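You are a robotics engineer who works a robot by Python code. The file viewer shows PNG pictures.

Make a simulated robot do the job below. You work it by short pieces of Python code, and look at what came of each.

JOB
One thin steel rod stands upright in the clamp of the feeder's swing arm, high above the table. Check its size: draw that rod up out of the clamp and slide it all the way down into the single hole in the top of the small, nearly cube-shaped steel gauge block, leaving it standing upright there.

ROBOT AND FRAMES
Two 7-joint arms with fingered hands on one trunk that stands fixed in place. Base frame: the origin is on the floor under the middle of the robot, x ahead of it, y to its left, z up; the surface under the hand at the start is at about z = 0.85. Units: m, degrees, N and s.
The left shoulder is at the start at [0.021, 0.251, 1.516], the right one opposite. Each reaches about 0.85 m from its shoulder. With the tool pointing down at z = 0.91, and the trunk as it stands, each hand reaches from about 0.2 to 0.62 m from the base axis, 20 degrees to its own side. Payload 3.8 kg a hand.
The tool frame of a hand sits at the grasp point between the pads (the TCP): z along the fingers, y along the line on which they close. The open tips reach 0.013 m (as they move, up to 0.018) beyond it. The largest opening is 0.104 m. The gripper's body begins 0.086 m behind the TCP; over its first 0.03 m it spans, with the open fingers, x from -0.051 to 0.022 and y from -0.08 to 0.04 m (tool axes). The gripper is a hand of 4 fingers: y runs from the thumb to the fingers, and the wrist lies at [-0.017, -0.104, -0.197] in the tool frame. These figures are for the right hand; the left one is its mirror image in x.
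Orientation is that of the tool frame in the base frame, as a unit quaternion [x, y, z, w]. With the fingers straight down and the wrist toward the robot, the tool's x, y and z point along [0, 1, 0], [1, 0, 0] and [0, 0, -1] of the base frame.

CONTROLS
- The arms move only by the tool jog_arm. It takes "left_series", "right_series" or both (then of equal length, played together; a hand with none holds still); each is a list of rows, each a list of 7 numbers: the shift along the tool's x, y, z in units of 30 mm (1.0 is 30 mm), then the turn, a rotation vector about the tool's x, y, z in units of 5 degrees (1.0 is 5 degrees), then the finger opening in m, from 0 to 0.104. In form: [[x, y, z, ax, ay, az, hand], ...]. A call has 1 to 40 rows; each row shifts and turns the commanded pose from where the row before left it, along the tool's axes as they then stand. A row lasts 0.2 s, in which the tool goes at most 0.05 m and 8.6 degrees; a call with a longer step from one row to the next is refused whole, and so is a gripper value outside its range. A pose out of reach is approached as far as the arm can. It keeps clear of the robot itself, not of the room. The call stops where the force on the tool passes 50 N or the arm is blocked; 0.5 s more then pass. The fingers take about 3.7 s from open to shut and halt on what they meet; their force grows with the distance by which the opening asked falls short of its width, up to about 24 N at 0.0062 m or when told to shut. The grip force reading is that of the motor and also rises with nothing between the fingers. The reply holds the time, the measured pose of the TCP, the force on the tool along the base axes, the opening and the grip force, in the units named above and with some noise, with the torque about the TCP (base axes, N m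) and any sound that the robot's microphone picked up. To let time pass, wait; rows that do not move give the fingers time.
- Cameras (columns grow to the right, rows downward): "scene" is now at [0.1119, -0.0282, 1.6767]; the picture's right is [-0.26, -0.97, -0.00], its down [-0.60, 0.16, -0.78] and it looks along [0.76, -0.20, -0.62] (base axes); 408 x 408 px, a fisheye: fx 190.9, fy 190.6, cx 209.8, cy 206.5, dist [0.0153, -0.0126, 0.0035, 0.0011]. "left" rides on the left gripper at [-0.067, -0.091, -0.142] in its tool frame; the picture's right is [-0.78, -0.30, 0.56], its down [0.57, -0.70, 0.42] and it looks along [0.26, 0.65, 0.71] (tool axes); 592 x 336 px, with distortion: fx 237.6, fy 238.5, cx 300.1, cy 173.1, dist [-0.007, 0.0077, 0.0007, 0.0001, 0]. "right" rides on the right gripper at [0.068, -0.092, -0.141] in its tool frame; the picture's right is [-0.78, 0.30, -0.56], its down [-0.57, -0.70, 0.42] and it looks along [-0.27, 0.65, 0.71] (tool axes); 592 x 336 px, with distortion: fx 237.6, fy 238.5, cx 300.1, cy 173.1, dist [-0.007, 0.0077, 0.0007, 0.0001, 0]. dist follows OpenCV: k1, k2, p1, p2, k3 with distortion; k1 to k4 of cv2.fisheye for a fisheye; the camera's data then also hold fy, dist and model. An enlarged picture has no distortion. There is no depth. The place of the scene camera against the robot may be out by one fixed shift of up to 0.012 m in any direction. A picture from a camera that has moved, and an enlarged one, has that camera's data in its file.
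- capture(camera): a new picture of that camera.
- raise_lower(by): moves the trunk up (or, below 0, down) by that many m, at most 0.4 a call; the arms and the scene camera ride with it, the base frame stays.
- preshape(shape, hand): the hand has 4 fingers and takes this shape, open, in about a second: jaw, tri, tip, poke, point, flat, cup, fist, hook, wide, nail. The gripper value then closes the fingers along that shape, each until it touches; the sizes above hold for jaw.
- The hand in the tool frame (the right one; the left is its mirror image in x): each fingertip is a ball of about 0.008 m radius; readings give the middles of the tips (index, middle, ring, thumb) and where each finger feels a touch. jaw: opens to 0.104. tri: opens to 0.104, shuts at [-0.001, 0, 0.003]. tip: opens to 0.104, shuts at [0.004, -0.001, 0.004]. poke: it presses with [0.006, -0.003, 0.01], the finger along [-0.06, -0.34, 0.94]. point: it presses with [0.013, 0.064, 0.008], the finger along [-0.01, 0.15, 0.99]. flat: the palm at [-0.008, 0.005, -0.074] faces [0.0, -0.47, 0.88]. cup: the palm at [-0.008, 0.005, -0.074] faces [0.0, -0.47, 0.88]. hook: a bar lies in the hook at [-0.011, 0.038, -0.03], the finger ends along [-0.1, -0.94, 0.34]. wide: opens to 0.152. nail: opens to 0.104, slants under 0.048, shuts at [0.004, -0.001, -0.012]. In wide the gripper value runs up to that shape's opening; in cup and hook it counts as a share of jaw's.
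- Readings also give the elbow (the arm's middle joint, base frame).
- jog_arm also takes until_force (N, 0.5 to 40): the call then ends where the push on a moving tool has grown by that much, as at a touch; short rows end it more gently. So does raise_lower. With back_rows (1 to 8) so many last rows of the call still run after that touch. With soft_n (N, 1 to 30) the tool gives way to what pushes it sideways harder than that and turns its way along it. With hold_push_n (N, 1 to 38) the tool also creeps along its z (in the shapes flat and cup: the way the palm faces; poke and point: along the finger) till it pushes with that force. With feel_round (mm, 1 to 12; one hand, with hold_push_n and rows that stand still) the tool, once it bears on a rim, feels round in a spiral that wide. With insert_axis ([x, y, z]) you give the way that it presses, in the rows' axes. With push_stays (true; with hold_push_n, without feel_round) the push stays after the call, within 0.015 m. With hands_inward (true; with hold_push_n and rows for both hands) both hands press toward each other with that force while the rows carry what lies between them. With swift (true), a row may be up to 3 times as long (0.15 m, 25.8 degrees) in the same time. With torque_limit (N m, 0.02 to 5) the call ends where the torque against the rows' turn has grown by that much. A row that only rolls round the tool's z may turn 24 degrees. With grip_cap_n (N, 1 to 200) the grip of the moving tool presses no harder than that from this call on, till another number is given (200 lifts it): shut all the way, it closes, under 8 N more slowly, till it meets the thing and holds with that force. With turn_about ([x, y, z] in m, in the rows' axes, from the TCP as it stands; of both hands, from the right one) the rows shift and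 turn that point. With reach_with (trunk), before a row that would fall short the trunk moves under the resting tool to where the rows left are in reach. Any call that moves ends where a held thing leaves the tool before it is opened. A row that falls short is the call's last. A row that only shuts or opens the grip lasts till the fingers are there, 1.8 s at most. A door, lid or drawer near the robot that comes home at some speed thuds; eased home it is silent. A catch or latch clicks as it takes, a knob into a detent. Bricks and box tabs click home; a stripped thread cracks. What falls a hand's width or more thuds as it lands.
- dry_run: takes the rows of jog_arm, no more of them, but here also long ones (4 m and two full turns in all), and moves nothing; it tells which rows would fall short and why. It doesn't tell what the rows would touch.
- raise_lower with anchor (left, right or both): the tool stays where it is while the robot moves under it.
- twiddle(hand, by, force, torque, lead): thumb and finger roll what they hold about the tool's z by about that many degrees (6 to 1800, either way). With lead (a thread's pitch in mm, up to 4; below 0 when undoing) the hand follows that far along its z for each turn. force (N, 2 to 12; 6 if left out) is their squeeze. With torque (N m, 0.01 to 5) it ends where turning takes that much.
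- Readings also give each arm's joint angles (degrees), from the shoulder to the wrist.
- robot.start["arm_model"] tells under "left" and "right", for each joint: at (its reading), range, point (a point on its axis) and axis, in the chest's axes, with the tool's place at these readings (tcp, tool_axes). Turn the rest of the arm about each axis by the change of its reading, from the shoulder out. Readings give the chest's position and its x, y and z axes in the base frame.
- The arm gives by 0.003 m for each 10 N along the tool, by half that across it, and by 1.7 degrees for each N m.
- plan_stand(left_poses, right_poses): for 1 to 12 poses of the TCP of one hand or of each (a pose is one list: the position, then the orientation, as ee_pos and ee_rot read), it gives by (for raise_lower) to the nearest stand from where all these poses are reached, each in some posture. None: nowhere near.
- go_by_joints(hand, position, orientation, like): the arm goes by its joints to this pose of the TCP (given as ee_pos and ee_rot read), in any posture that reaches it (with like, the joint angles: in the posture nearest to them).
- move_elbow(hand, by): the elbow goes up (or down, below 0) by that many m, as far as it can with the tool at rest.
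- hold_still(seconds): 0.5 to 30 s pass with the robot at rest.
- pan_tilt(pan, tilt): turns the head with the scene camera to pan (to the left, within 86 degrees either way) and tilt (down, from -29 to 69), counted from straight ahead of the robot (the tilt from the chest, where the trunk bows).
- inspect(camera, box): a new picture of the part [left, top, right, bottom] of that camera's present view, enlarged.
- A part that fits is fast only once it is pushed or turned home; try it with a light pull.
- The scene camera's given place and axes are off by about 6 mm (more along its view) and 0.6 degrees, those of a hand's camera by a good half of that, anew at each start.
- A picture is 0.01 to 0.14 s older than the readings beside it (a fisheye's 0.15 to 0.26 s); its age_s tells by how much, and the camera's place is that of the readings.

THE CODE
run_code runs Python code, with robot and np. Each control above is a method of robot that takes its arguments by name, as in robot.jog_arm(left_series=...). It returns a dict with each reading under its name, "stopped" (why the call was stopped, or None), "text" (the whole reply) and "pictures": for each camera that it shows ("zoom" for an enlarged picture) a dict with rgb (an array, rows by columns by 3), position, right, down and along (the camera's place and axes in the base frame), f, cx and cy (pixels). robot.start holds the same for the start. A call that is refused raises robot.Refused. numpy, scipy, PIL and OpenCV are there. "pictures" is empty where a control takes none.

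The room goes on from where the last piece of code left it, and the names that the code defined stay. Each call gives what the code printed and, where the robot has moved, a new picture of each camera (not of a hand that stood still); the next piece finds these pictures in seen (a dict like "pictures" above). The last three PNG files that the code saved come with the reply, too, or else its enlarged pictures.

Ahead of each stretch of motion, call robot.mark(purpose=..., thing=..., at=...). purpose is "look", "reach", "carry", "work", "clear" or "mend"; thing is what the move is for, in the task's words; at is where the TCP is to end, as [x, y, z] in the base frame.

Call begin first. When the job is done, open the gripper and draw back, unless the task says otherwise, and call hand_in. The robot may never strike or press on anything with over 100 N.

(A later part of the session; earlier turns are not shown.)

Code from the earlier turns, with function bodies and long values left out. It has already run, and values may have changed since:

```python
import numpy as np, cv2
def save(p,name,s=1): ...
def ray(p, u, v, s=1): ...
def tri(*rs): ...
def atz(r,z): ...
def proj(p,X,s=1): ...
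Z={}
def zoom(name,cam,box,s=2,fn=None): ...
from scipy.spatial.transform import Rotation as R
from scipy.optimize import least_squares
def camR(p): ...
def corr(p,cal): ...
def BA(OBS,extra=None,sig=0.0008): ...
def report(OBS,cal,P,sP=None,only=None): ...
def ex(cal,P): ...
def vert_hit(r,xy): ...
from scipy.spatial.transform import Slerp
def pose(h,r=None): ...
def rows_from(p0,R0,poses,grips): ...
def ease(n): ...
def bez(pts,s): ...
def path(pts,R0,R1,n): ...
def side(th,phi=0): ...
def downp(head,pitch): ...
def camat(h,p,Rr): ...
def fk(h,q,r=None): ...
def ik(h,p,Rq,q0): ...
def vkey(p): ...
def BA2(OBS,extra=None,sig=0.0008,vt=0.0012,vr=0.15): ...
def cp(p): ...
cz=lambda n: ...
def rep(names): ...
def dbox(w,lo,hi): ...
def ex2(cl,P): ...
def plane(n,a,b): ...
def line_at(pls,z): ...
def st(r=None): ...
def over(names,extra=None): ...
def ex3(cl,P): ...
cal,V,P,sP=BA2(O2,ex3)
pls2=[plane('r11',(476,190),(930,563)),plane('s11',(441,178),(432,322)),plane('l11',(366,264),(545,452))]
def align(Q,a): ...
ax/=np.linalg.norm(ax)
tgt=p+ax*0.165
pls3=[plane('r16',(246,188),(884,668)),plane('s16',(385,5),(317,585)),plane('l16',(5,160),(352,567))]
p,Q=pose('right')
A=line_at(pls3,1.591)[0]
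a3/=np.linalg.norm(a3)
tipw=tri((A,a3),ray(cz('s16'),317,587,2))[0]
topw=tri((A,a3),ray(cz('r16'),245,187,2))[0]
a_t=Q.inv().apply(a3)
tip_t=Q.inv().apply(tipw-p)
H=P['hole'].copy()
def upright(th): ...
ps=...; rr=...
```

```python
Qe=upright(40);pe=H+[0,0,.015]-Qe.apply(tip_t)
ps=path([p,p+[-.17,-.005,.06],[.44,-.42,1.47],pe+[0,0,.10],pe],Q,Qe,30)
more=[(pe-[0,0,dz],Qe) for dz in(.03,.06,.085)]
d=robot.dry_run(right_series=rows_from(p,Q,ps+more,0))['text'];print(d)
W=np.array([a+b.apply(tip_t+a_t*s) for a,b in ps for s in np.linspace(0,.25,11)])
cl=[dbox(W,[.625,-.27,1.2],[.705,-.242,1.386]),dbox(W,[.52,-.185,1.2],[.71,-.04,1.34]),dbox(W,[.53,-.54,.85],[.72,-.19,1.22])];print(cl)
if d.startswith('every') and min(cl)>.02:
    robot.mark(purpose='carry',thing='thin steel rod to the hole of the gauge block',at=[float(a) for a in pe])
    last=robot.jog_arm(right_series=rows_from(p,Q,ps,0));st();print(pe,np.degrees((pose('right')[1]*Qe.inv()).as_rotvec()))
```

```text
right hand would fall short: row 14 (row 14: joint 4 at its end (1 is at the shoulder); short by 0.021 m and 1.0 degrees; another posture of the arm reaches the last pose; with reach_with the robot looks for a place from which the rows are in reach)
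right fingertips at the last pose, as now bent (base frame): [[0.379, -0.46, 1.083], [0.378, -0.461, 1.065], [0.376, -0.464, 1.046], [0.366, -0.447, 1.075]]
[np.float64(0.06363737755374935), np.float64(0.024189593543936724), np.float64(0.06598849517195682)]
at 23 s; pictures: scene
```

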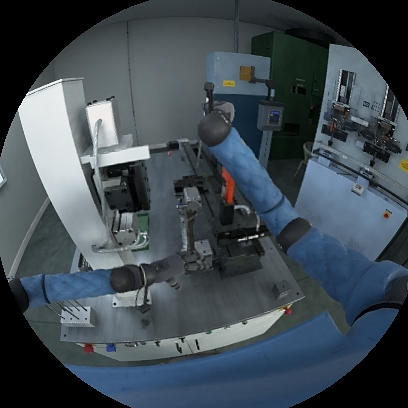

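```python
sh=np.array([.021,-.25,1.517]);best=[]
sl=Slerp([0,1],R.concatenate([Q,Qe]));S=ease(30);Rs=[sl(min(1,1-(1-s)**2)) for s in S]
rodpts=np.array([tip_t+a_t*s for s in np.linspace(0,.25,11)])
for c1 in([-.1,0,.05],[-.13,-.01,.05],[-.15,-.02,.05],[-.17,0,.05]):
  for x2 in(.46,.5,.54,.58):
    for y2 in(-.38,-.44,-.5):
      for z2 in(1.40,1.44,1.48):
        pts=[p,p+c1,[x2,y2,z2],pe+[0,0,.10],pe];ps=[(bez(pts,s),r) for s,r in zip(S,Rs)]
        W=np.concatenate([a+b.apply(rodpts) for a,b in ps])
        cl=[dbox(W,[.625,-.27,1.2],[.705,-.242,1.386]),dbox(W,[.52,-.185,1.2],[.71,-.04,1.34]),dbox(W,[.53,-.54,.85],[.72,-.19,1.22])]
        dm=min(np.linalg.norm(a+b.apply([-.017,-.104,-.197])-sh) for a,b in ps)
        if cl[0]>.045 and cl[1]>.022 and cl[2]>.045: best.append((dm,cl,pts,ps))
best.sort(key=lambda t:-t[0]);dm,cl,pts,ps=best[0];print(dm,cl,pts)
rr=rows_from(p,Q,ps,0);print(np.linalg.norm(np.array(rr)[:,:3],axis=1).max()*.03)
d=robot.dry_run(right_series=rows_from(p,Q,ps+more,0))['text'];print(d)
if d.startswith('every'):
    robot.mark(purpose='carry',thing='thin steel rod to the hole of the gauge block',at=[float(a) for a in pe])
    last=robot.jog_arm(right_series=rr);st();print(pe,np.degrees((pose('right')[1]*Qe.inv()).as_rotvec()))
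```

```text
0.2865706430602324 [np.float64(0.04935678384959396), np.float64(0.025343900759842164), np.float64(0.04985560958677575)] [array([ 0.6873, -0.1793,  1.5913]), array([ 0.5173, -0.1793,  1.6413]), [0.5, -0.5, 1.48], array([ 0.3696, -0.4552,  1.2623]), array([ 0.3696, -0.4552,  1.1623])]
0.04123478889214267
every row is in reach
right fingertips at the last pose, as now bent (base frame): [[0.379, -0.46, 1.083], [0.378, -0.461, 1.065], [0.375, -0.464, 1.046], [0.366, -0.447, 1.075]]
time_s: 30.1
right_ee_pos: [0.3696, -0.4569, 1.1597]
right_ee_rot: [0.661, 0.265, 0.667, -0.219]
right_contact_force: [-0.4, -0.4, -1.1]
right_moment: [-0.03, 0.01, 0.0]
right_gripper_width: 0.0011
right_grasp_force: 16.2
right_shape: jaw
right_fingertips: [[0.0074, 0.0076, 0.0038], [-0.0107, 0.0069, 0.0029], [-0.0303, 0.006, -0.0004], [-0.0003, -0.0111, 0.003]]
right_touch: [[0.008, 0.0034, 0.0047], [-0.0114, 0.0009, 0.004], [-0.0291, -0.0002, 0.0024], [0.001, -0.0062, 0.0033]]
right_joint angles: [-33.8, 32.7, 14.8, 92.7, 6.2, 28.7, 116.2]
right_elbow: [-0.103, -0.4323, 1.2794]
right joints allow a turn about the tool's z of: [60.0, -100.0] 
stopped: None
[ 0.3696 -0.4552  1.1623] [0.2653 0.0219 0.0527]
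at 30 s; pictures: scene, right
```

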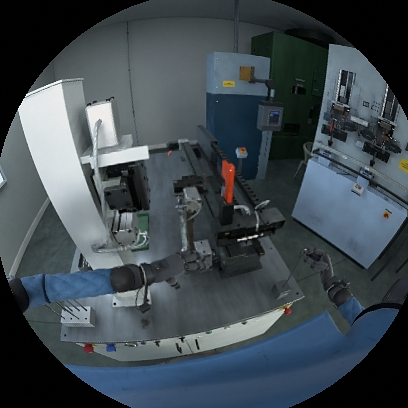

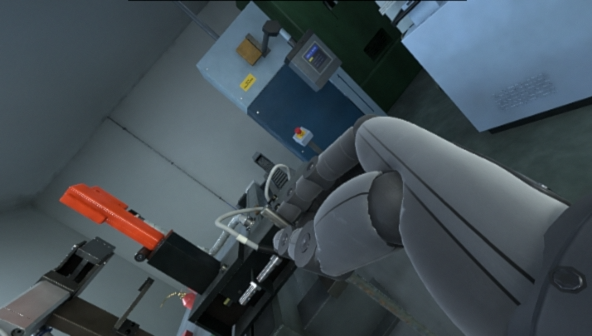

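```python
SB=[268,272,300,304];LB=[412,148,452,183]
zoom('s17','scene',SB);zoom('l17','left',LB);
zoom('s18','scene',[265,238,335,308]);zoom('l18','left',[340,45,470,200]);zoom('r18','right',[230,160,480,336])
def cat(names,fn,g=.75):
    ims=[cv2.resize(Z[n]['rgb'],None,fx=2,fy=2,interpolation=cv2.INTER_CUBIC) for n in names]
    for n,im in zip(names,ims): save((255*(im/255.)**g).astype(np.uint8),fn+n+'.png')
cat(['s17','l17','l18'],'v')
```

```text
at 30 s; pictures: vs17.png, vl17.png, vl18.png
```

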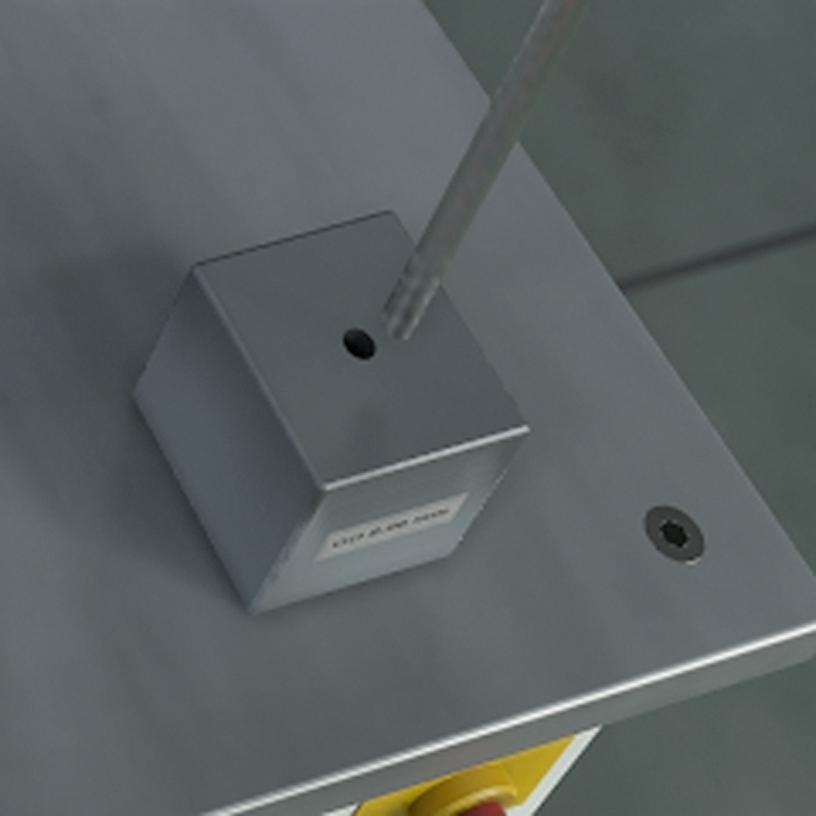

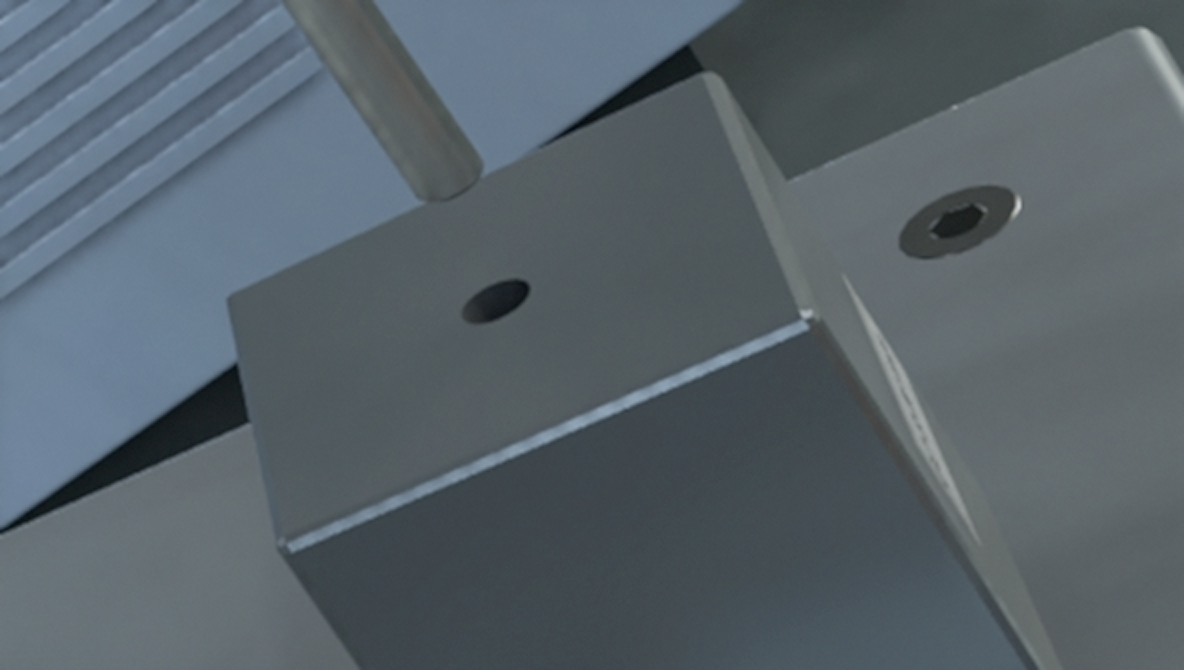

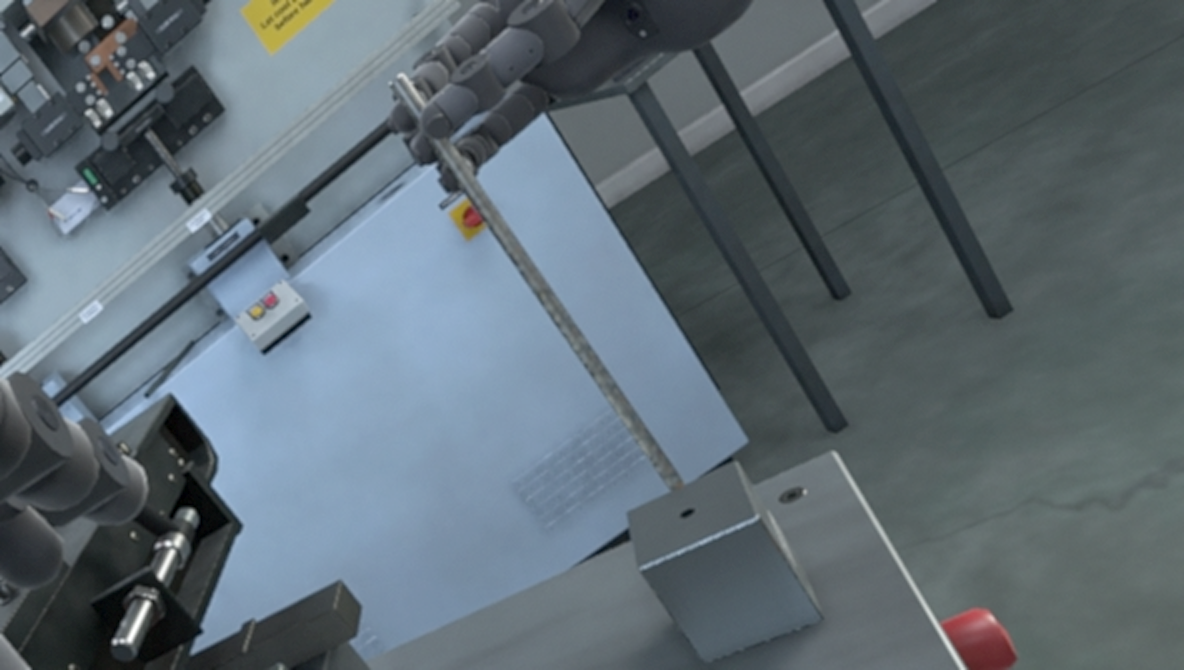

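```python
cat(['s18','r18'],'v')
```

```text
at 30 s; pictures: vs18.png, vr18.png
```

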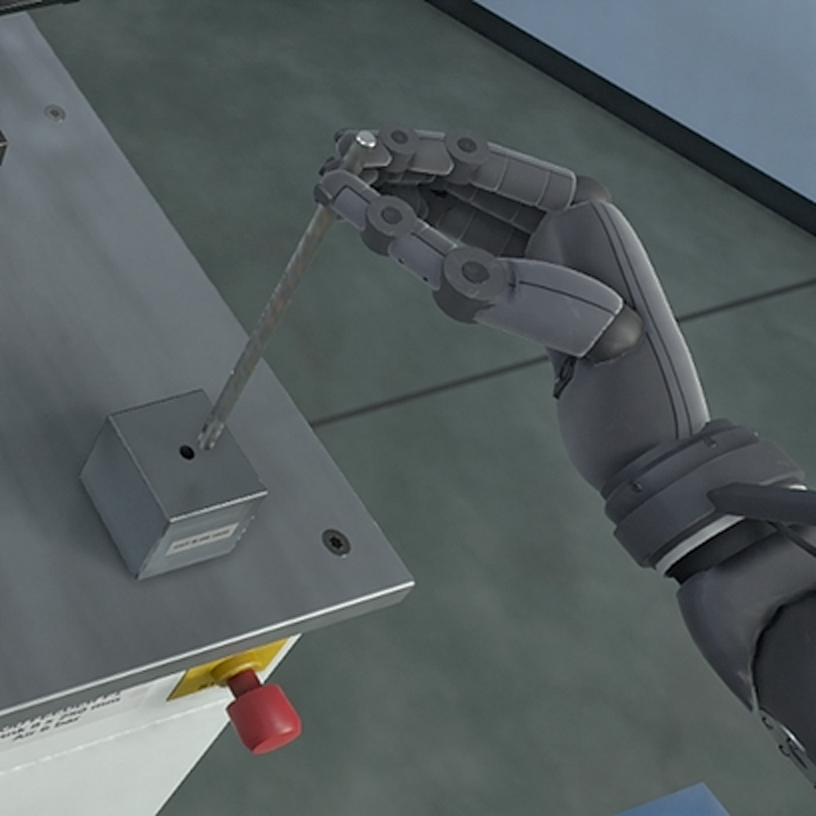

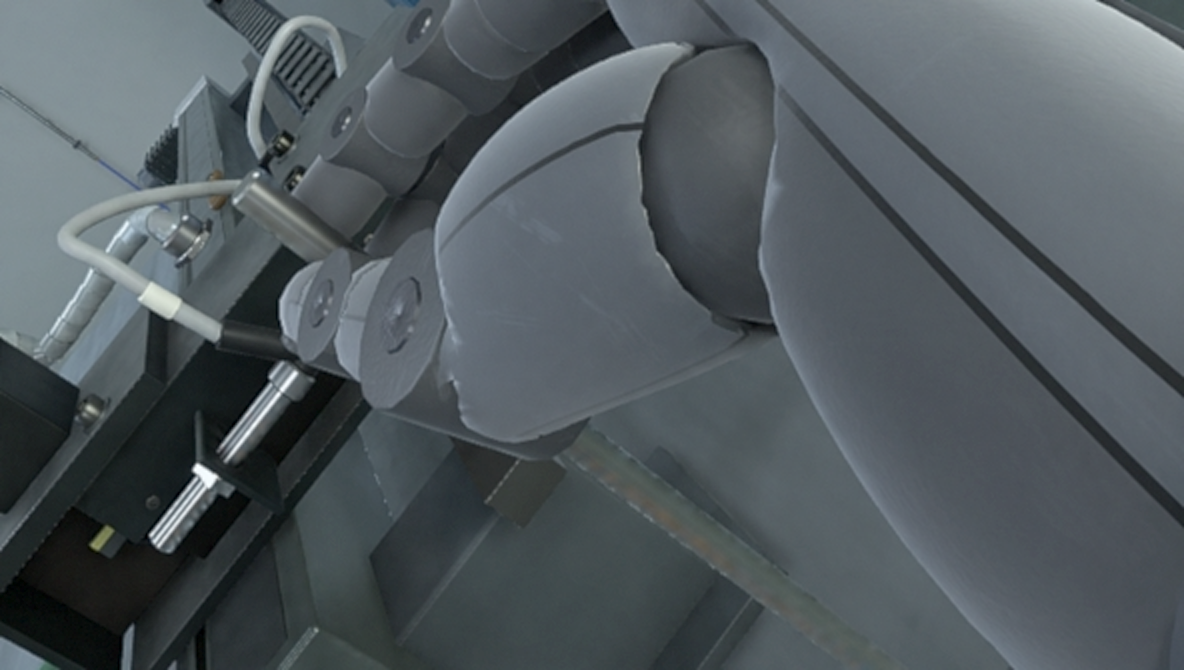

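```python
from scipy.ndimage import map_coordinates,gaussian_filter1d
def samp(img,uv): return np.stack([map_coordinates(img[...,k].astype(float),[uv[...,1],uv[...,0]],order=3,mode='nearest') for k in range(3)],-1)
def edges(img,pts,nrm,w):
    t=np.arange(-w,w+.01,.1);pr=samp(img,pts[:,None]+nrm[:,None]*t[None,:,None])
    g=np.linalg.norm(gaussian_filter1d(pr,5,axis=1,order=1),axis=2)*10;i=g.argmax(1)
    ok=(i>1)&(i<len(t)-2);return pts+nrm*t[i][:,None],g.max(1)*ok
def rays(c,uv):
    d=np.outer((uv[:,0]-c['cx'])/c['f'],c['right'])+np.outer((uv[:,1]-c['cy'])/c['f'],c['down'])+c['along'];return d/np.linalg.norm(d,axis=1)[:,None]
def fit_circle(c,C,r,w=3):
    C=C.copy()
    for ww in(w,2,1.5):
        an=np.linspace(0,2*np.pi,48,endpoint=False);e=np.stack([np.cos(an),np.sin(an),0*an],1)
        u=proj(c,C+r*e);n=u-proj(c,C);n/=np.linalg.norm(n,axis=1)[:,None]
        q,g=edges(c['rgb'],u,n,ww);d=rays(c,q[g>1]);X=c['position']+d*((C[2]-c['position'][2])/d[:,2])[:,None]
        s=least_squares(lambda x:(np.linalg.norm(X[:,:2]*1000-x[:2],axis=1)-x[2]),np.r_[C[:2],r]*1000,loss='soft_l1',f_scale=.1);C[:2]=s.x[:2]/1000;r=s.x[2]/1000
    return C,r
def turn_to(c,seenX,trueX):
    a=seenX-c['position'];b=trueX-c['position'];w=np.cross(a,b)/np.linalg.norm(a)/np.linalg.norm(b);return R.from_rotvec(w)
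def rot(c,T):
    c=dict(c)
    for k in('right','down','along'):c[k]=T.apply(c[k])
    return c
def fit_rod(c,A,B,ws=(5,2.5,1.5),n=80):
    # axis segment A..B (approx); returns the plane through the camera and the rod's axis
    o=c['position'];A=A.copy();B=B.copy();r=.004
    for w in ws:
        m=np.cross(A-o,B-o);m/=np.linalg.norm(m);s=np.linspace(0,1,n);X=A+np.outer(s,B-A);rowsA=[];ys=[];wt=[]
        for sg in(1,-1):
            u=proj(c,X+sg*r*m);t=u[-1]-u[0];t/=np.linalg.norm(t);nn=np.tile([-t[1],t[0]],(n,1))
            q,g=edges(c['rgb'],u,nn,w);hh,wd=c['rgb'].shape[:2];ok=(g>1.5)&(u[:,0]>3)&(u[:,1]>3)&(u[:,0]<wd-4)&(u[:,1]<hh-4)
            y=(rays(c,q)@m)*np.linalg.norm(X-o,axis=1)
            rowsA+=list(np.stack([1-s,s,sg+0*s],1)[ok]);ys+=list(y[ok]*1000);wt+=list(np.minimum(g[ok],8)/8)
        M,ys,wt=np.array(rowsA),np.array(ys),np.array(wt)
        f=least_squares(lambda x:(M@x-ys)*wt,[0,0,r*1000],loss='cauchy',f_scale=.15)
        A+=m*f.x[0]/1000;B+=m*f.x[1]/1000;r=f.x[2]/1000
    m=np.cross(A-o,B-o);m/=np.linalg.norm(m)
    return (o,m),round(r*2000,2),round(float(np.median(np.abs(M@f.x-ys))),3),len(ys)
T={}
for n,uv in(('s17',(359,344)),('l17',(495,301))):
    c=cz(n);C,r=fit_circle(c,atz(ray(c,*uv,2),H[2]),.004);print(n,(C-H)*1000,r*2000);T[c['cam']]=turn_to(c,C,H)
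cc=lambda n:rot(cz(n),T[Z[n]['cam']]) if Z[n]['cam'] in T else cz(n)
tip,e=tri(ray(cc('s17'),397,326,2),ray(cc('l17'),450,181,2));print('tip',(tip-H)*1000,e)
top,e=tri(ray(cc('s18'),366,139,2),ray(cc('l18'),398,78,2));print('top',(top-H)*1000,e,np.linalg.norm(top-tip))
u=(top-tip)/np.linalg.norm(top-tip)
near=[fit_rod(cc(n),tip+u*.004,tip+u*l) for n,l in(('s17',.11),('l17',.026))];print([f[1:] for f in near])
far=[fit_rod(cc(n),tip+u*.004,tip+u*.18) for n in('s18','l18')];print([f[1:] for f in far])
for fs in(near,far):
    print([(line_at([f[0] for f in fs],z)[0]-H)*1000 for z in(tip[2],tip[2]+.02,top[2])])
o,m=plane('r18',(246,188),(884,668));print('right cam plane',m,(tip-o)@m*1000,(top-o)@m*1000)
p,Q=pose('right');print(Q.inv().apply(tip-p),Q.inv().apply(top-p))
```

```text
s17 [-0.25    0.1257  0.    ] 7.81489450816656
l17 [-1.3684  1.6398  0.    ] 7.757779607669754
tip [-3.1341 -4.0463 14.4294] [0.0006, 0.0006]
top [  0.2234  -3.7662 265.5155] [0.0007, 0.0007] 0.25110864844720315
[(np.float64(7.87), 0.079, 160), (np.float64(8.01), 0.02, 154)]
[(np.float64(7.68), 0.16, 160), (np.float64(7.78), 0.091, 160)]
[array([-2.599 , -4.6511, 14.4294]), array([-2.349 , -4.5573, 34.4294]), array([  0.5397,  -3.4734, 265.5155])]
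[array([-2.3328, -4.7605, 14.4294]), array([-2.1374, -4.5126, 34.4294]), array([  0.1197,  -1.6482, 265.5155])]
right cam plane [-0.1557  0.9878  0.0042] -0.8180443768025717 -0.015392448873440934
[-0.2266 -0.0169  0.0024] [0.0238 0.0011 0.0016]
at 30 s; pictures: none, as the robot has not moved
```

```python
def move_tip(tip,axis,goal,n=3,straight=True,**kw):
    global last
    p,Q=pose('right');Tn=R.from_rotvec(np.cross(axis,[0,0,1.])) if straight else R.identity()
    p2=goal+Tn.apply(p-tip);Q2=Tn*Q
    last=robot.jog_arm(right_series=rows_from(p,Q,path([p,p2],Q,Q2,n),0),**kw)
    p3,Q3=pose('right');print('asked',(p2-p)*1000,'read',(p3-p)*1000,'rot err',np.degrees((Q3*Q2.inv()).as_rotvec()),'F',last['right_contact_force'],last['stopped'])
def tip_height(c,A,u):
    # slide the near half of the end rim along the axis, find the strongest edge
    o=c['position'];v=o-A;v-=u*(v@u);v/=np.linalg.norm(v);w=np.cross(u,v);an=np.linspace(-1.1,1.1,21)
    ring=.0037*(np.outer(np.cos(an),v)+np.outer(np.sin(an),w));ts=np.arange(-.004,.004,.0001)
    pr=np.array([samp(c['rgb'],proj(c,A+ring+u*t)) for t in ts]);g=np.linalg.norm(gaussian_filter1d(pr,2,axis=0,order=1),axis=2).mean(1)
    return ts[g.argmax()],g.max()
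REF={}
def track(p,mask_pts):
    # place of the hole in a new picture, from the block's outline against the reference picture
    ref,c0=REF[p['cam']];a=cv2.cvtColor(ref['rgb'],cv2.COLOR_RGB2GRAY).astype(np.float32);b=cv2.cvtColor(p['rgb'],cv2.COLOR_RGB2GRAY).astype(np.float32)
    m=np.zeros(a.shape,np.uint8)
    hull=cv2.convexHull(proj(c0,[H+[x,y,z] for x in(-.036,.036) for y in(-.02,.036) for z in(0,-.072)]+[H+[-.05,-.1,-.07],H+[-.036,-.036,0]]).astype(np.int32));cv2.fillConvexPoly(m,hull,255)
    l=proj(c0,[H-[0,0,.003],H+[0,0,.12]]).astype(int);cv2.line(m,tuple(map(int,l[0])),tuple(map(int,l[1])),0,int(.028*c0['f']/((H-c0['position'])@c0['along'])))
    W=np.eye(2,3,dtype=np.float32);cc_,W=cv2.findTransformECC(a,b,W,cv2.MOTION_TRANSLATION,(3,200,1e-6),m,5)
    uv=proj(c0,H)[0]+W[:,2];c=cp(p);return rot(c,turn_to(c,atz(ray(c,*uv),H[2]),H)),W[:,2]
REF={'scene':(Z['s17'],cc('s17')),'left':(Z['l17'],cc('l17'))}
def measure(guess,u=np.array([0,0,1.]),inside=False,ws=(6,3,1.5)):
    cs=[]
    for cam,b in(('scene',SB),('left',LB)):
        p=robot.inspect(camera=cam,box=b)['pictures']['zoom'];p['cam']=cam;c,sh_=track(p,None);cs.append(c)
    return remeasure(cs,guess,u,inside,ws)
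def remeasure(cs,guess,u=np.array([0,0,1.]),inside=False,ws=(6,3,1.5)):
    global CS;CS=cs
    fs=[fit_rod(c,guess+u*.004,guess+u*l,[w*k for w in ws[:-1]]+[ws[-1]]) for c,l,k in zip(cs,(.125,.045),(1,2.2))];print([f[1:] for f in fs])
    pl_=[f[0] for f in fs];A=line_at(pl_,guess[2])[0];u=line_at(pl_,guess[2]+.1)[0]-A;u/=np.linalg.norm(u)
    if not inside:
        hs=[tip_height(c,A,u) for c in cs];print('heights',[(round((A[2]+h-H[2])*1000,2),round(g,2)) for h,g in hs]);A=A+u*hs[1][0]
    print('tip - hole mm',(A-H)*1000,'lean deg',np.degrees(u[:2]),'lateral',[round(float((o-H)@m*1000),2) for o,m in pl_])
    out=[]
    for c,hw in zip(cs,(35,70)):
        uv=proj(c,H)[0].astype(int);k=560/(2*hw);x0,y0=uv[0]-hw,uv[1]-int(hw*1.2)
        im=cv2.resize(c['rgb'][y0:y0+2*hw,x0:x0+2*hw],(560,560),interpolation=cv2.INTER_CUBIC);im=np.clip(im*2.,0,255).astype(np.uint8)
        an=np.linspace(0,6.283,25);e=np.stack([np.cos(an),np.sin(an),0*an],1)*.004
        for C,col in((H,(0,255,0)),(A,(255,0,255))):
            for q in proj(c,C+e): cv2.circle(im,(int(round((q[0]-x0+.5)*k-.5)),int(round((q[1]-y0+.5)*k-.5))),1,col,-1)
        out.append(im)
    save(np.hstack(out),'m.png');return A,u
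tip=H+[-.0026,-.0046,.0144];u=np.array([.0115,.003,1]);u/=np.linalg.norm(u)
robot.mark(purpose='carry',thing='thin steel rod into the hole of the gauge block',at=[float(a) for a in pose('right')[0]+[0,.004,-.07]])
goal=H+[0,0,.004];move_tip(tip,u,goal,4)
import time;time.sleep(.4)
tip,u=measure(goal)
```

```text
asked [ -0.0135   3.9182 -10.3994] read [  2.2   3.3 -10.7] rot err [-0.3546 -0.0142 -0.0891] F [0.4, -0.9, -1.3] None
[(np.float64(7.86), 0.095, 160), (np.float64(8.02), 0.019, 149)]
heights [(np.float64(5.2), np.float64(4.8)), (np.float64(3.1), np.float64(12.0))]
tip - hole mm [ 1.2667 -0.2576  3.1   ] lean deg [-0.0698  0.104 ] lateral [-0.91, -1.22]
at 31 s; pictures: scene, right, m.png
```

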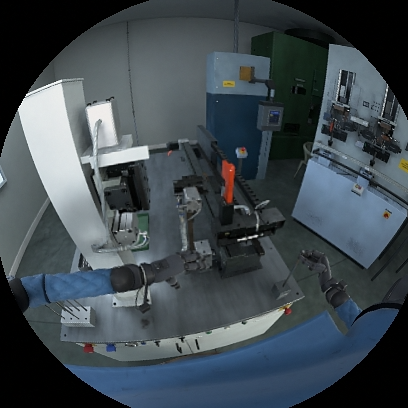

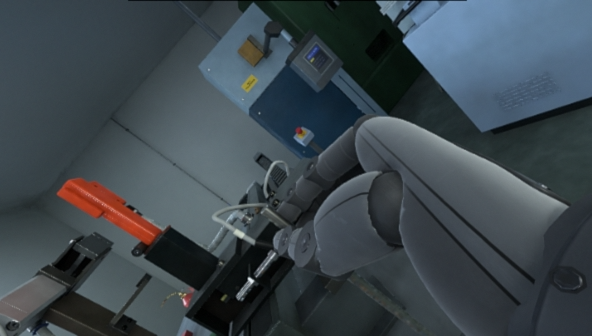

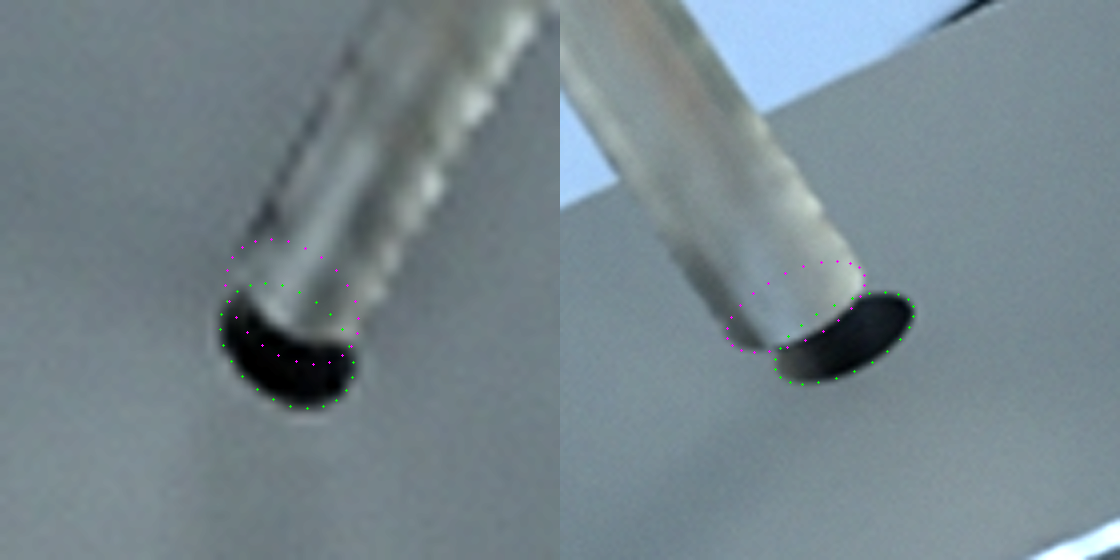

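```python
print([c['age_s'] for c in CS],last['time_s'])
tip,u=measure(tip);print([c['age_s'] for c in CS])
```

```text
[0.212, 0.041] 31.2
[(np.float64(7.86), 0.091, 159), (np.float64(8.01), 0.021, 149)]
heights [(np.float64(5.1), np.float64(4.87)), (np.float64(3.0), np.float64(11.5))]
tip - hole mm [ 1.2784 -0.3157  3.    ] lean deg [-0.0753  0.1388] lateral [-0.89, -1.23]
[0.212, 0.041]
at 31 s; pictures: m.png
```

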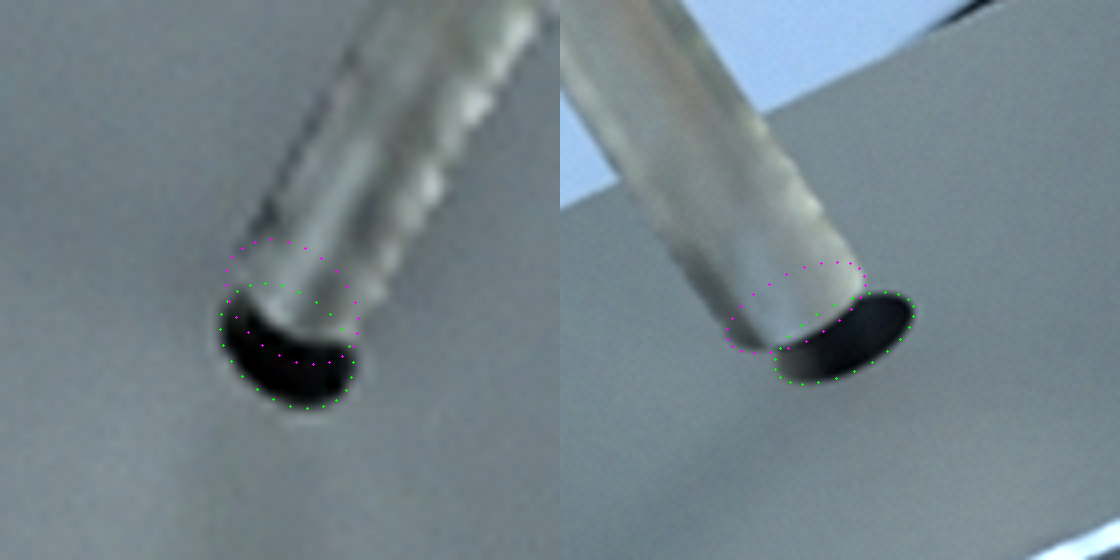

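```python
last=robot.hold_still(seconds=0.5);st()
tip,u=measure(tip);print([c['age_s'] for c in CS])
```

```text
time_s: 31.7
right_ee_pos: [0.3705, -0.4535, 1.1503]
right_ee_rot: [0.658, 0.267, 0.671, -0.216]
right_contact_force: [-0.5, 0.1, -1.7]
right_mean force: [0.21, -0.18, -1.0]
right_moment: [-0.01, 0.04, -0.01]
right_gripper_width: 0.0011
right_grasp_force: 15.7
right_shape: jaw
right_fingertips: [[0.0074, 0.0076, 0.0038], [-0.0107, 0.0069, 0.0029], [-0.0303, 0.006, -0.0004], [-0.0003, -0.0111, 0.003]]
right_touch: [[0.0072, 0.0035, 0.0044], [-0.0117, 0.0007, 0.0029], [-0.0297, 0.0002, 0.0019], [0.0002, -0.0058, 0.0028]]
right_joint angles: [-32.2, 31.6, 13.6, 90.3, 5.7, 30.6, 115.2]
right_elbow: [-0.1003, -0.4256, 1.2712] 
stopped: None
[(np.float64(7.9), 0.069, 159), (np.float64(7.98), 0.019, 149)]
heights [(np.float64(5.5), np.float64(2.21)), (np.float64(2.3), np.float64(10.46))]
tip - hole mm [-0.9834  4.1358  2.3   ] lean deg [ 0.1785 -0.0692] lateral [-1.48, 0.42]
[0.224, 0.019]
at 32 s; pictures: scene, m.png
```

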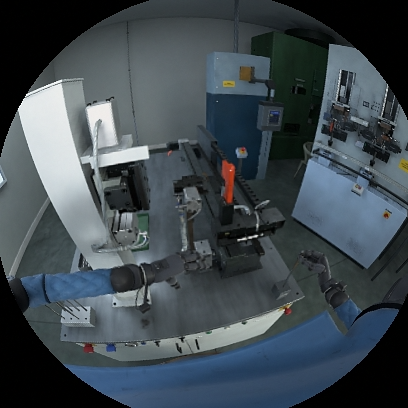

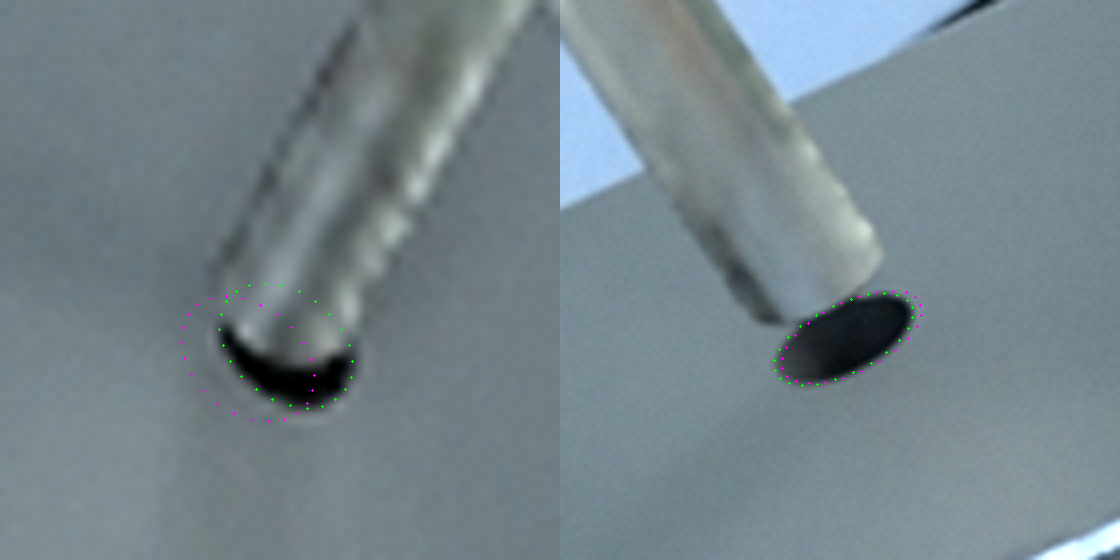

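```python
last=robot.hold_still(seconds=1.0);print(last['time_s'],last['right_ee_pos'],last['right_ee_rot'],last['right_joint angles'],last['chest position'])
tip,u=measure(H+[0,0,.004])
```

```text
32.7 [0.3705, -0.4534, 1.1504] [0.658, 0.267, 0.671, -0.216] [-32.2, 31.6, 13.6, 90.3, 5.7, 30.6, 115.2] [0.0035, -0.0015, 1.5158]
[(np.float64(7.89), 0.087, 160), (np.float64(7.98), 0.02, 147)]
heights [(np.float64(5.1), np.float64(5.21)), (np.float64(0.7), np.float64(11.14))]
tip - hole mm [-0.117   1.4746  0.7   ] lean deg [0.0304 0.0949] lateral [-0.72, -0.08]
at 33 s; pictures: scene, m.png
```

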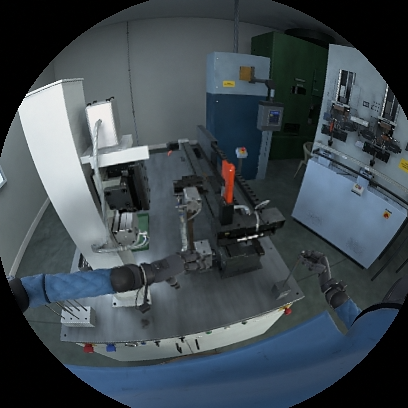

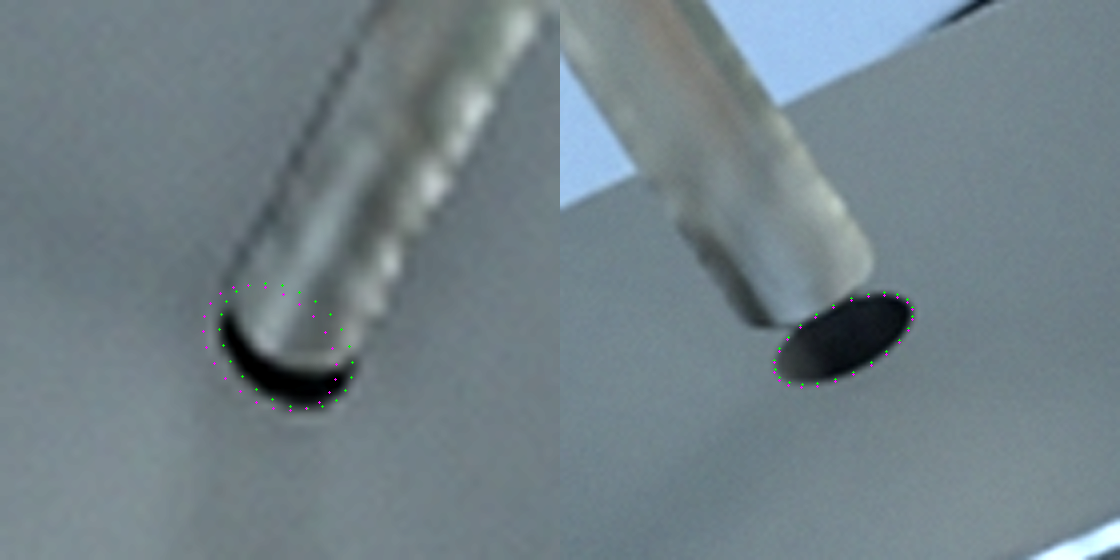

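```python
def tip_height(c,A,u):
    o=c['position'];v=o-A;v-=u*(v@u);v/=np.linalg.norm(v);w=np.cross(u,v);an=np.linspace(-.9,.9,21)
    ring=.0037*(np.outer(np.cos(an),v)+np.outer(np.sin(an),w));ts=np.arange(-.004,.004,.0001)
    pr=np.array([samp(c['rgb'],proj(c,A+ring+u*t)) for t in ts]);g=gaussian_filter1d(pr,2,axis=0,order=1).mean((1,2))
    return ts[g.argmax()],g.max()
tip,u=remeasure(CS,H+[0,.001,.005])
for i in range(3):
    last=robot.hold_still(seconds=0.5);print(last['time_s'],last['right_ee_pos'])
    tip,u=measure(H+[0,.001,.005])
```

```text
[(np.float64(7.88), 0.084, 160), (np.float64(7.96), 0.021, 144)]
heights [(np.float64(5.2), np.float64(3.28)), (np.float64(5.1), np.float64(4.31))]
tip - hole mm [-0.1121  1.4831  5.1   ] lean deg [0.023  0.0942] lateral [-0.72, -0.09]
33.2 [0.3705, -0.4534, 1.1504]
[(np.float64(7.85), 0.095, 160), (np.float64(7.96), 0.02, 145)]
heights [(np.float64(5.1), np.float64(3.25)), (np.float64(5.0), np.float64(4.06))]
tip - hole mm [-0.095   1.4653  5.    ] lean deg [0.0139 0.139 ] lateral [-0.73, -0.1]
33.7 [0.3705, -0.4534, 1.1504]
[(np.float64(7.88), 0.073, 160), (np.float64(7.97), 0.021, 145)]
heights [(np.float64(5.2), np.float64(3.24)), (np.float64(5.0), np.float64(4.37))]
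tip - hole mm [-0.1025  1.5051  5.    ] lean deg [-0.0172  0.1504] lateral [-0.74, -0.1]
34.2 [0.3705, -0.4534, 1.1504]
[(np.float64(7.87), 0.079, 160), (np.float64(7.96), 0.02, 145)]
heights [(np.float64(5.2), np.float64(3.35)), (np.float64(5.1), np.float64(4.53))]
tip - hole mm [-0.1051  1.5237  5.1   ] lean deg [0.0055 0.1061] lateral [-0.75, -0.1]
at 34 s; pictures: scene, m.png
```

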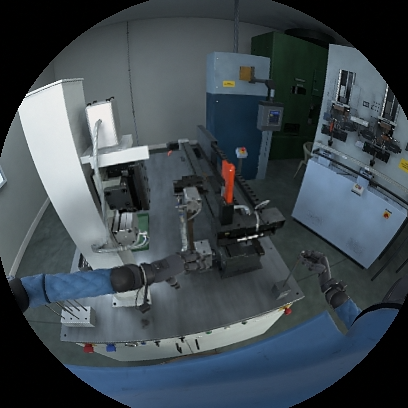

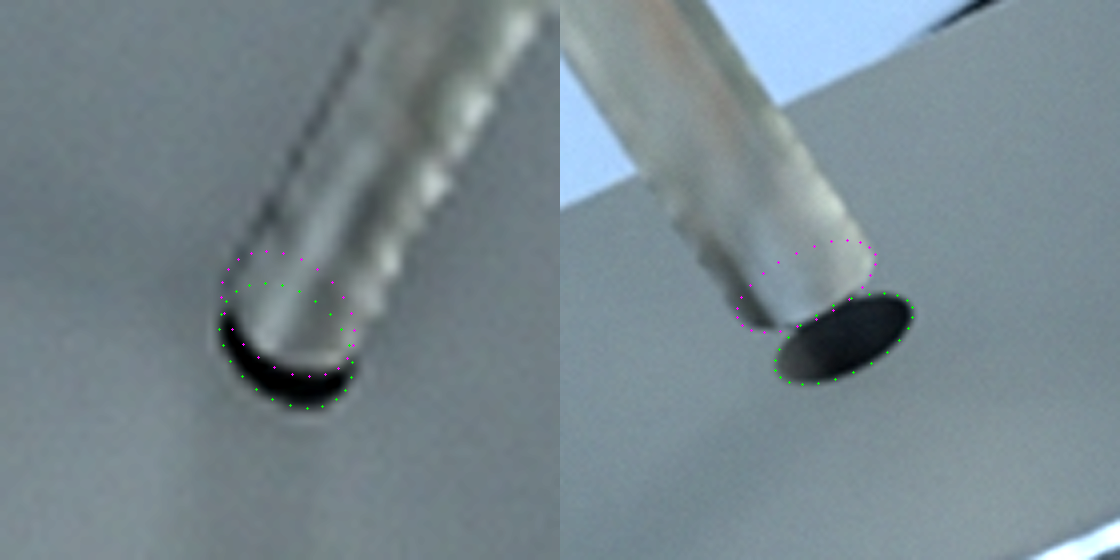

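```python
def nudge(dv,n=5,rest=4,**kw):
    global last
    p,Q=pose('right');rr=rows_from(p,Q,path([p,p+dv],Q,Q,n),0)+[[0.]*7]*rest
    last=robot.jog_arm(right_series=rr,**kw);p3,_=pose('right')
    print(last['time_s'],'asked',np.array(dv)*1000,'read',(p3-p)*1000,'F',last['right_contact_force'],last.get('right_mean force'),'M',last['right_moment'],last['stopped'])
goal=H+[0,0,.0015];nudge(goal-tip)
tip,u=measure(goal)
```

```text
36.1 asked [ 0.1051 -1.5237 -3.6   ] read [-0.6 -1.3 -2.9] F [-0.5, 0.0, -0.7] [0.12, -0.04, -0.84] M [0.02, 0.01, 0.02] None
[(np.float64(7.9), 0.09, 157), (np.float64(7.98), 0.017, 153)]
heights [(np.float64(0.5), np.float64(3.14)), (np.float64(1.2), np.float64(8.56))]
tip - hole mm [ 0.6083 -1.3682  1.2   ] lean deg [-0.1332  0.2706] lateral [0.25, -0.42]
at 36 s; pictures: scene, m.png
```

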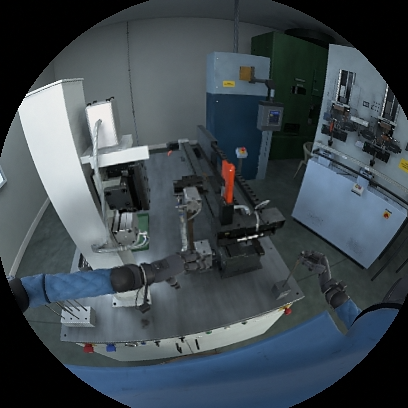

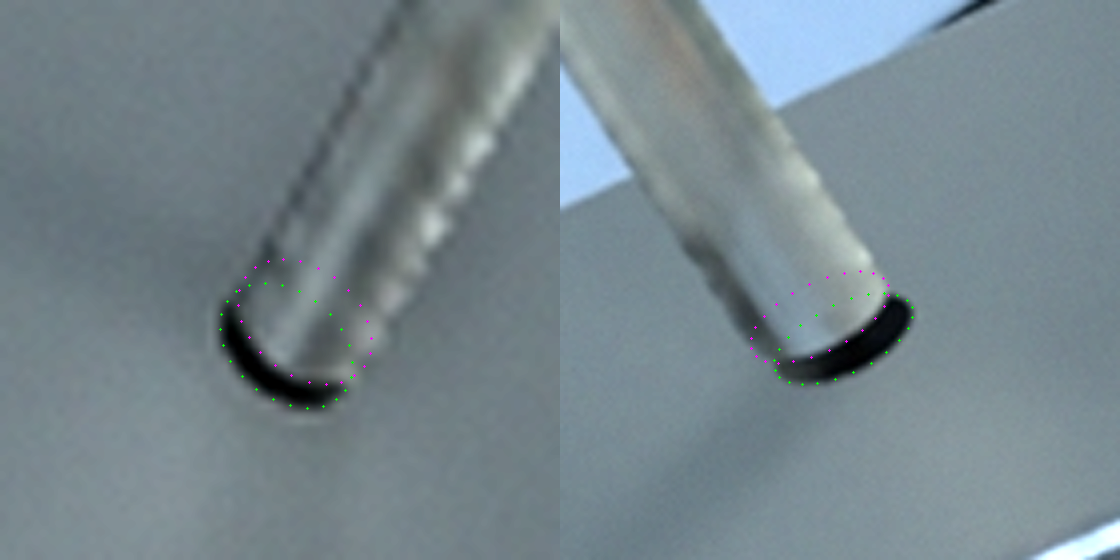

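```python
last=robot.hold_still(seconds=0.8);print(last['time_s'],last['right_ee_pos'],last['right_mean force'])
tip,u=measure(H+[0,0,.0015])
```

```text
36.9 [0.3699, -0.4547, 1.1475] [0.3, 0.08, -0.95]
[(np.float64(7.83), 0.096, 160), (np.float64(7.98), 0.02, 151)]
heights [(np.float64(2.3), np.float64(2.76)), (np.float64(2.2), np.float64(8.74))]
tip - hole mm [0.25   0.7243 2.2   ] lean deg [-0.1609 -0.088 ] lateral [-0.61, -0.35]
at 37 s; pictures: scene, m.png
```

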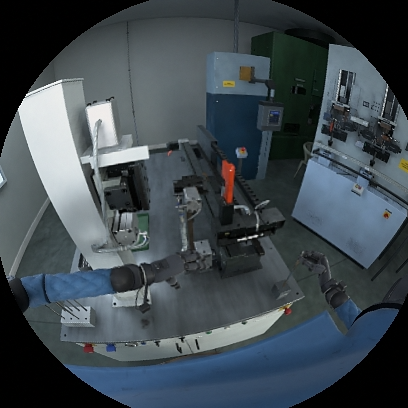

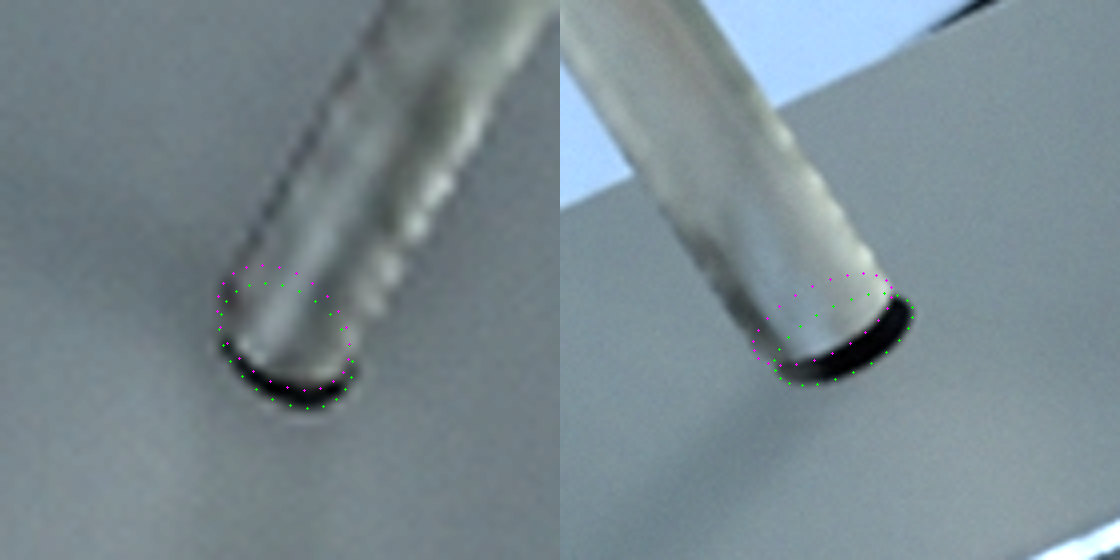

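```python
p,Q=pose('right');off=np.array([-.00025,-.0006,0])
ps=[(p+off*min(1,(i+1)/2)+[0,0,-.0005*(i+1)],Q) for i in range(8)]+[(p+off+[0,0,-.004-.001*(i+1)],Q) for i in range(6)]
robot.mark(purpose='work',thing='thin steel rod (slide it down into the gauge hole)',at=[float(a) for a in p+off+[0,0,-.06]])
last=robot.jog_arm(right_series=rows_from(p,Q,ps,0),until_force=3);st();print((pose('right')[0]-p)*1000)
tip,u=measure(H+[0,0,.0005],inside=True)
```

```text
time_s: 38.7
right_ee_pos: [0.3703, -0.4548, 1.1459]
right_ee_rot: [0.658, 0.267, 0.671, -0.216]
right_contact_force: [-0.5, -0.4, 0.5]
right_moment: [0.01, 0.03, 0.01]
right_gripper_width: 0.0022
right_grasp_force: 16.2
right_shape: jaw
right_fingertips: [[0.0074, 0.0076, 0.0038], [-0.0106, 0.0057, 0.0025], [-0.0298, 0.0062, 0.0011], [-0.0003, -0.0111, 0.003]]
right_touch: [[0.0088, 0.0027, 0.004], [-0.0105, 0.0008, 0.0036], [-0.0297, -0.0013, 0.0014], [0.0, -0.0061, 0.0021]]
right_joint angles: [-31.6, 31.7, 13.2, 88.9, 5.8, 31.5, 115.1]
right_elbow: [-0.0969, -0.426, 1.2733]
right joints allow a turn about the tool's z of: [70.0, -80.0]
stopped in row 6 (right hand): the force on the tool changed by as much as was asked; the commanded pose now lies on the row's line, as far along as the tool got 
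stopped: stopped in row 6 (right hand): the force on the tool changed by as much as was asked; the commanded pose now lies on the row's line, as far along as the tool got
[ 0.4 -0.1 -1.6]
[(np.float64(7.86), 0.084, 160), (np.float64(7.98), 0.017, 154)]
tip - hole mm [-0.3014  1.3348  0.5   ] lean deg [ 0.071 -0.389] lateral [-0.48, 0.12]
at 39 s; pictures: scene, m.png
```

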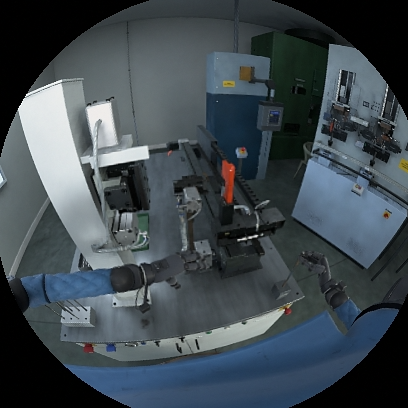

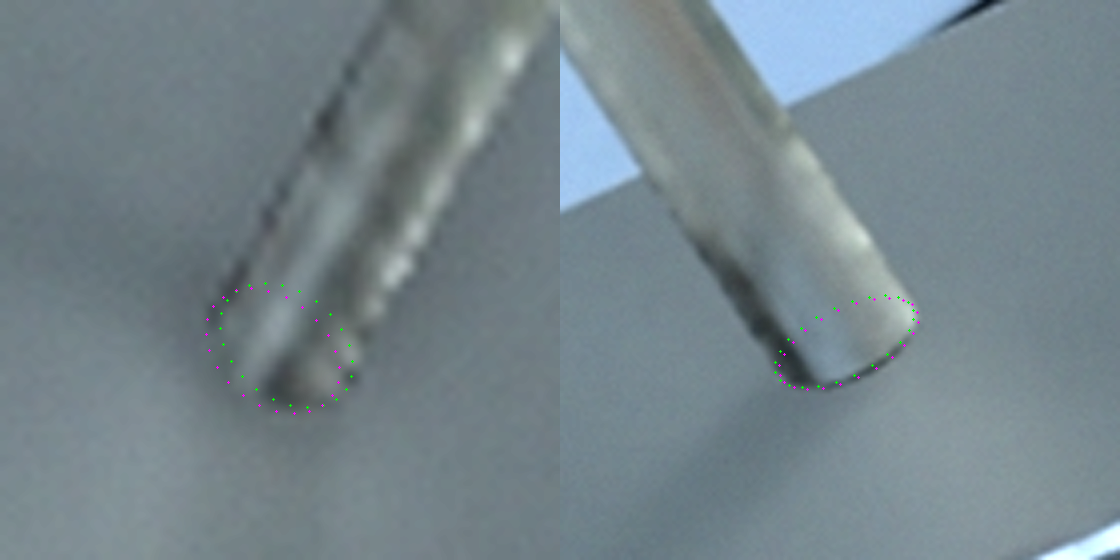

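```python
last=robot.hold_still(seconds=0.5);print(last['time_s'],last['right_ee_pos'],last['right_mean force'],last['right_moment'])
tip,u=measure(H+[0,.001,.0],inside=True)
```

```text
39.2 [0.3702, -0.4548, 1.1459] [0.04, 0.32, -0.13] [0.01, -0.01, -0.02]
[(np.float64(7.86), 0.092, 159), (np.float64(7.96), 0.022, 156)]
tip - hole mm [-0.3109  1.276   0.    ] lean deg [ 0.1049 -0.3908] lateral [-0.44, 0.14]
at 39 s; pictures: scene, m.png
```

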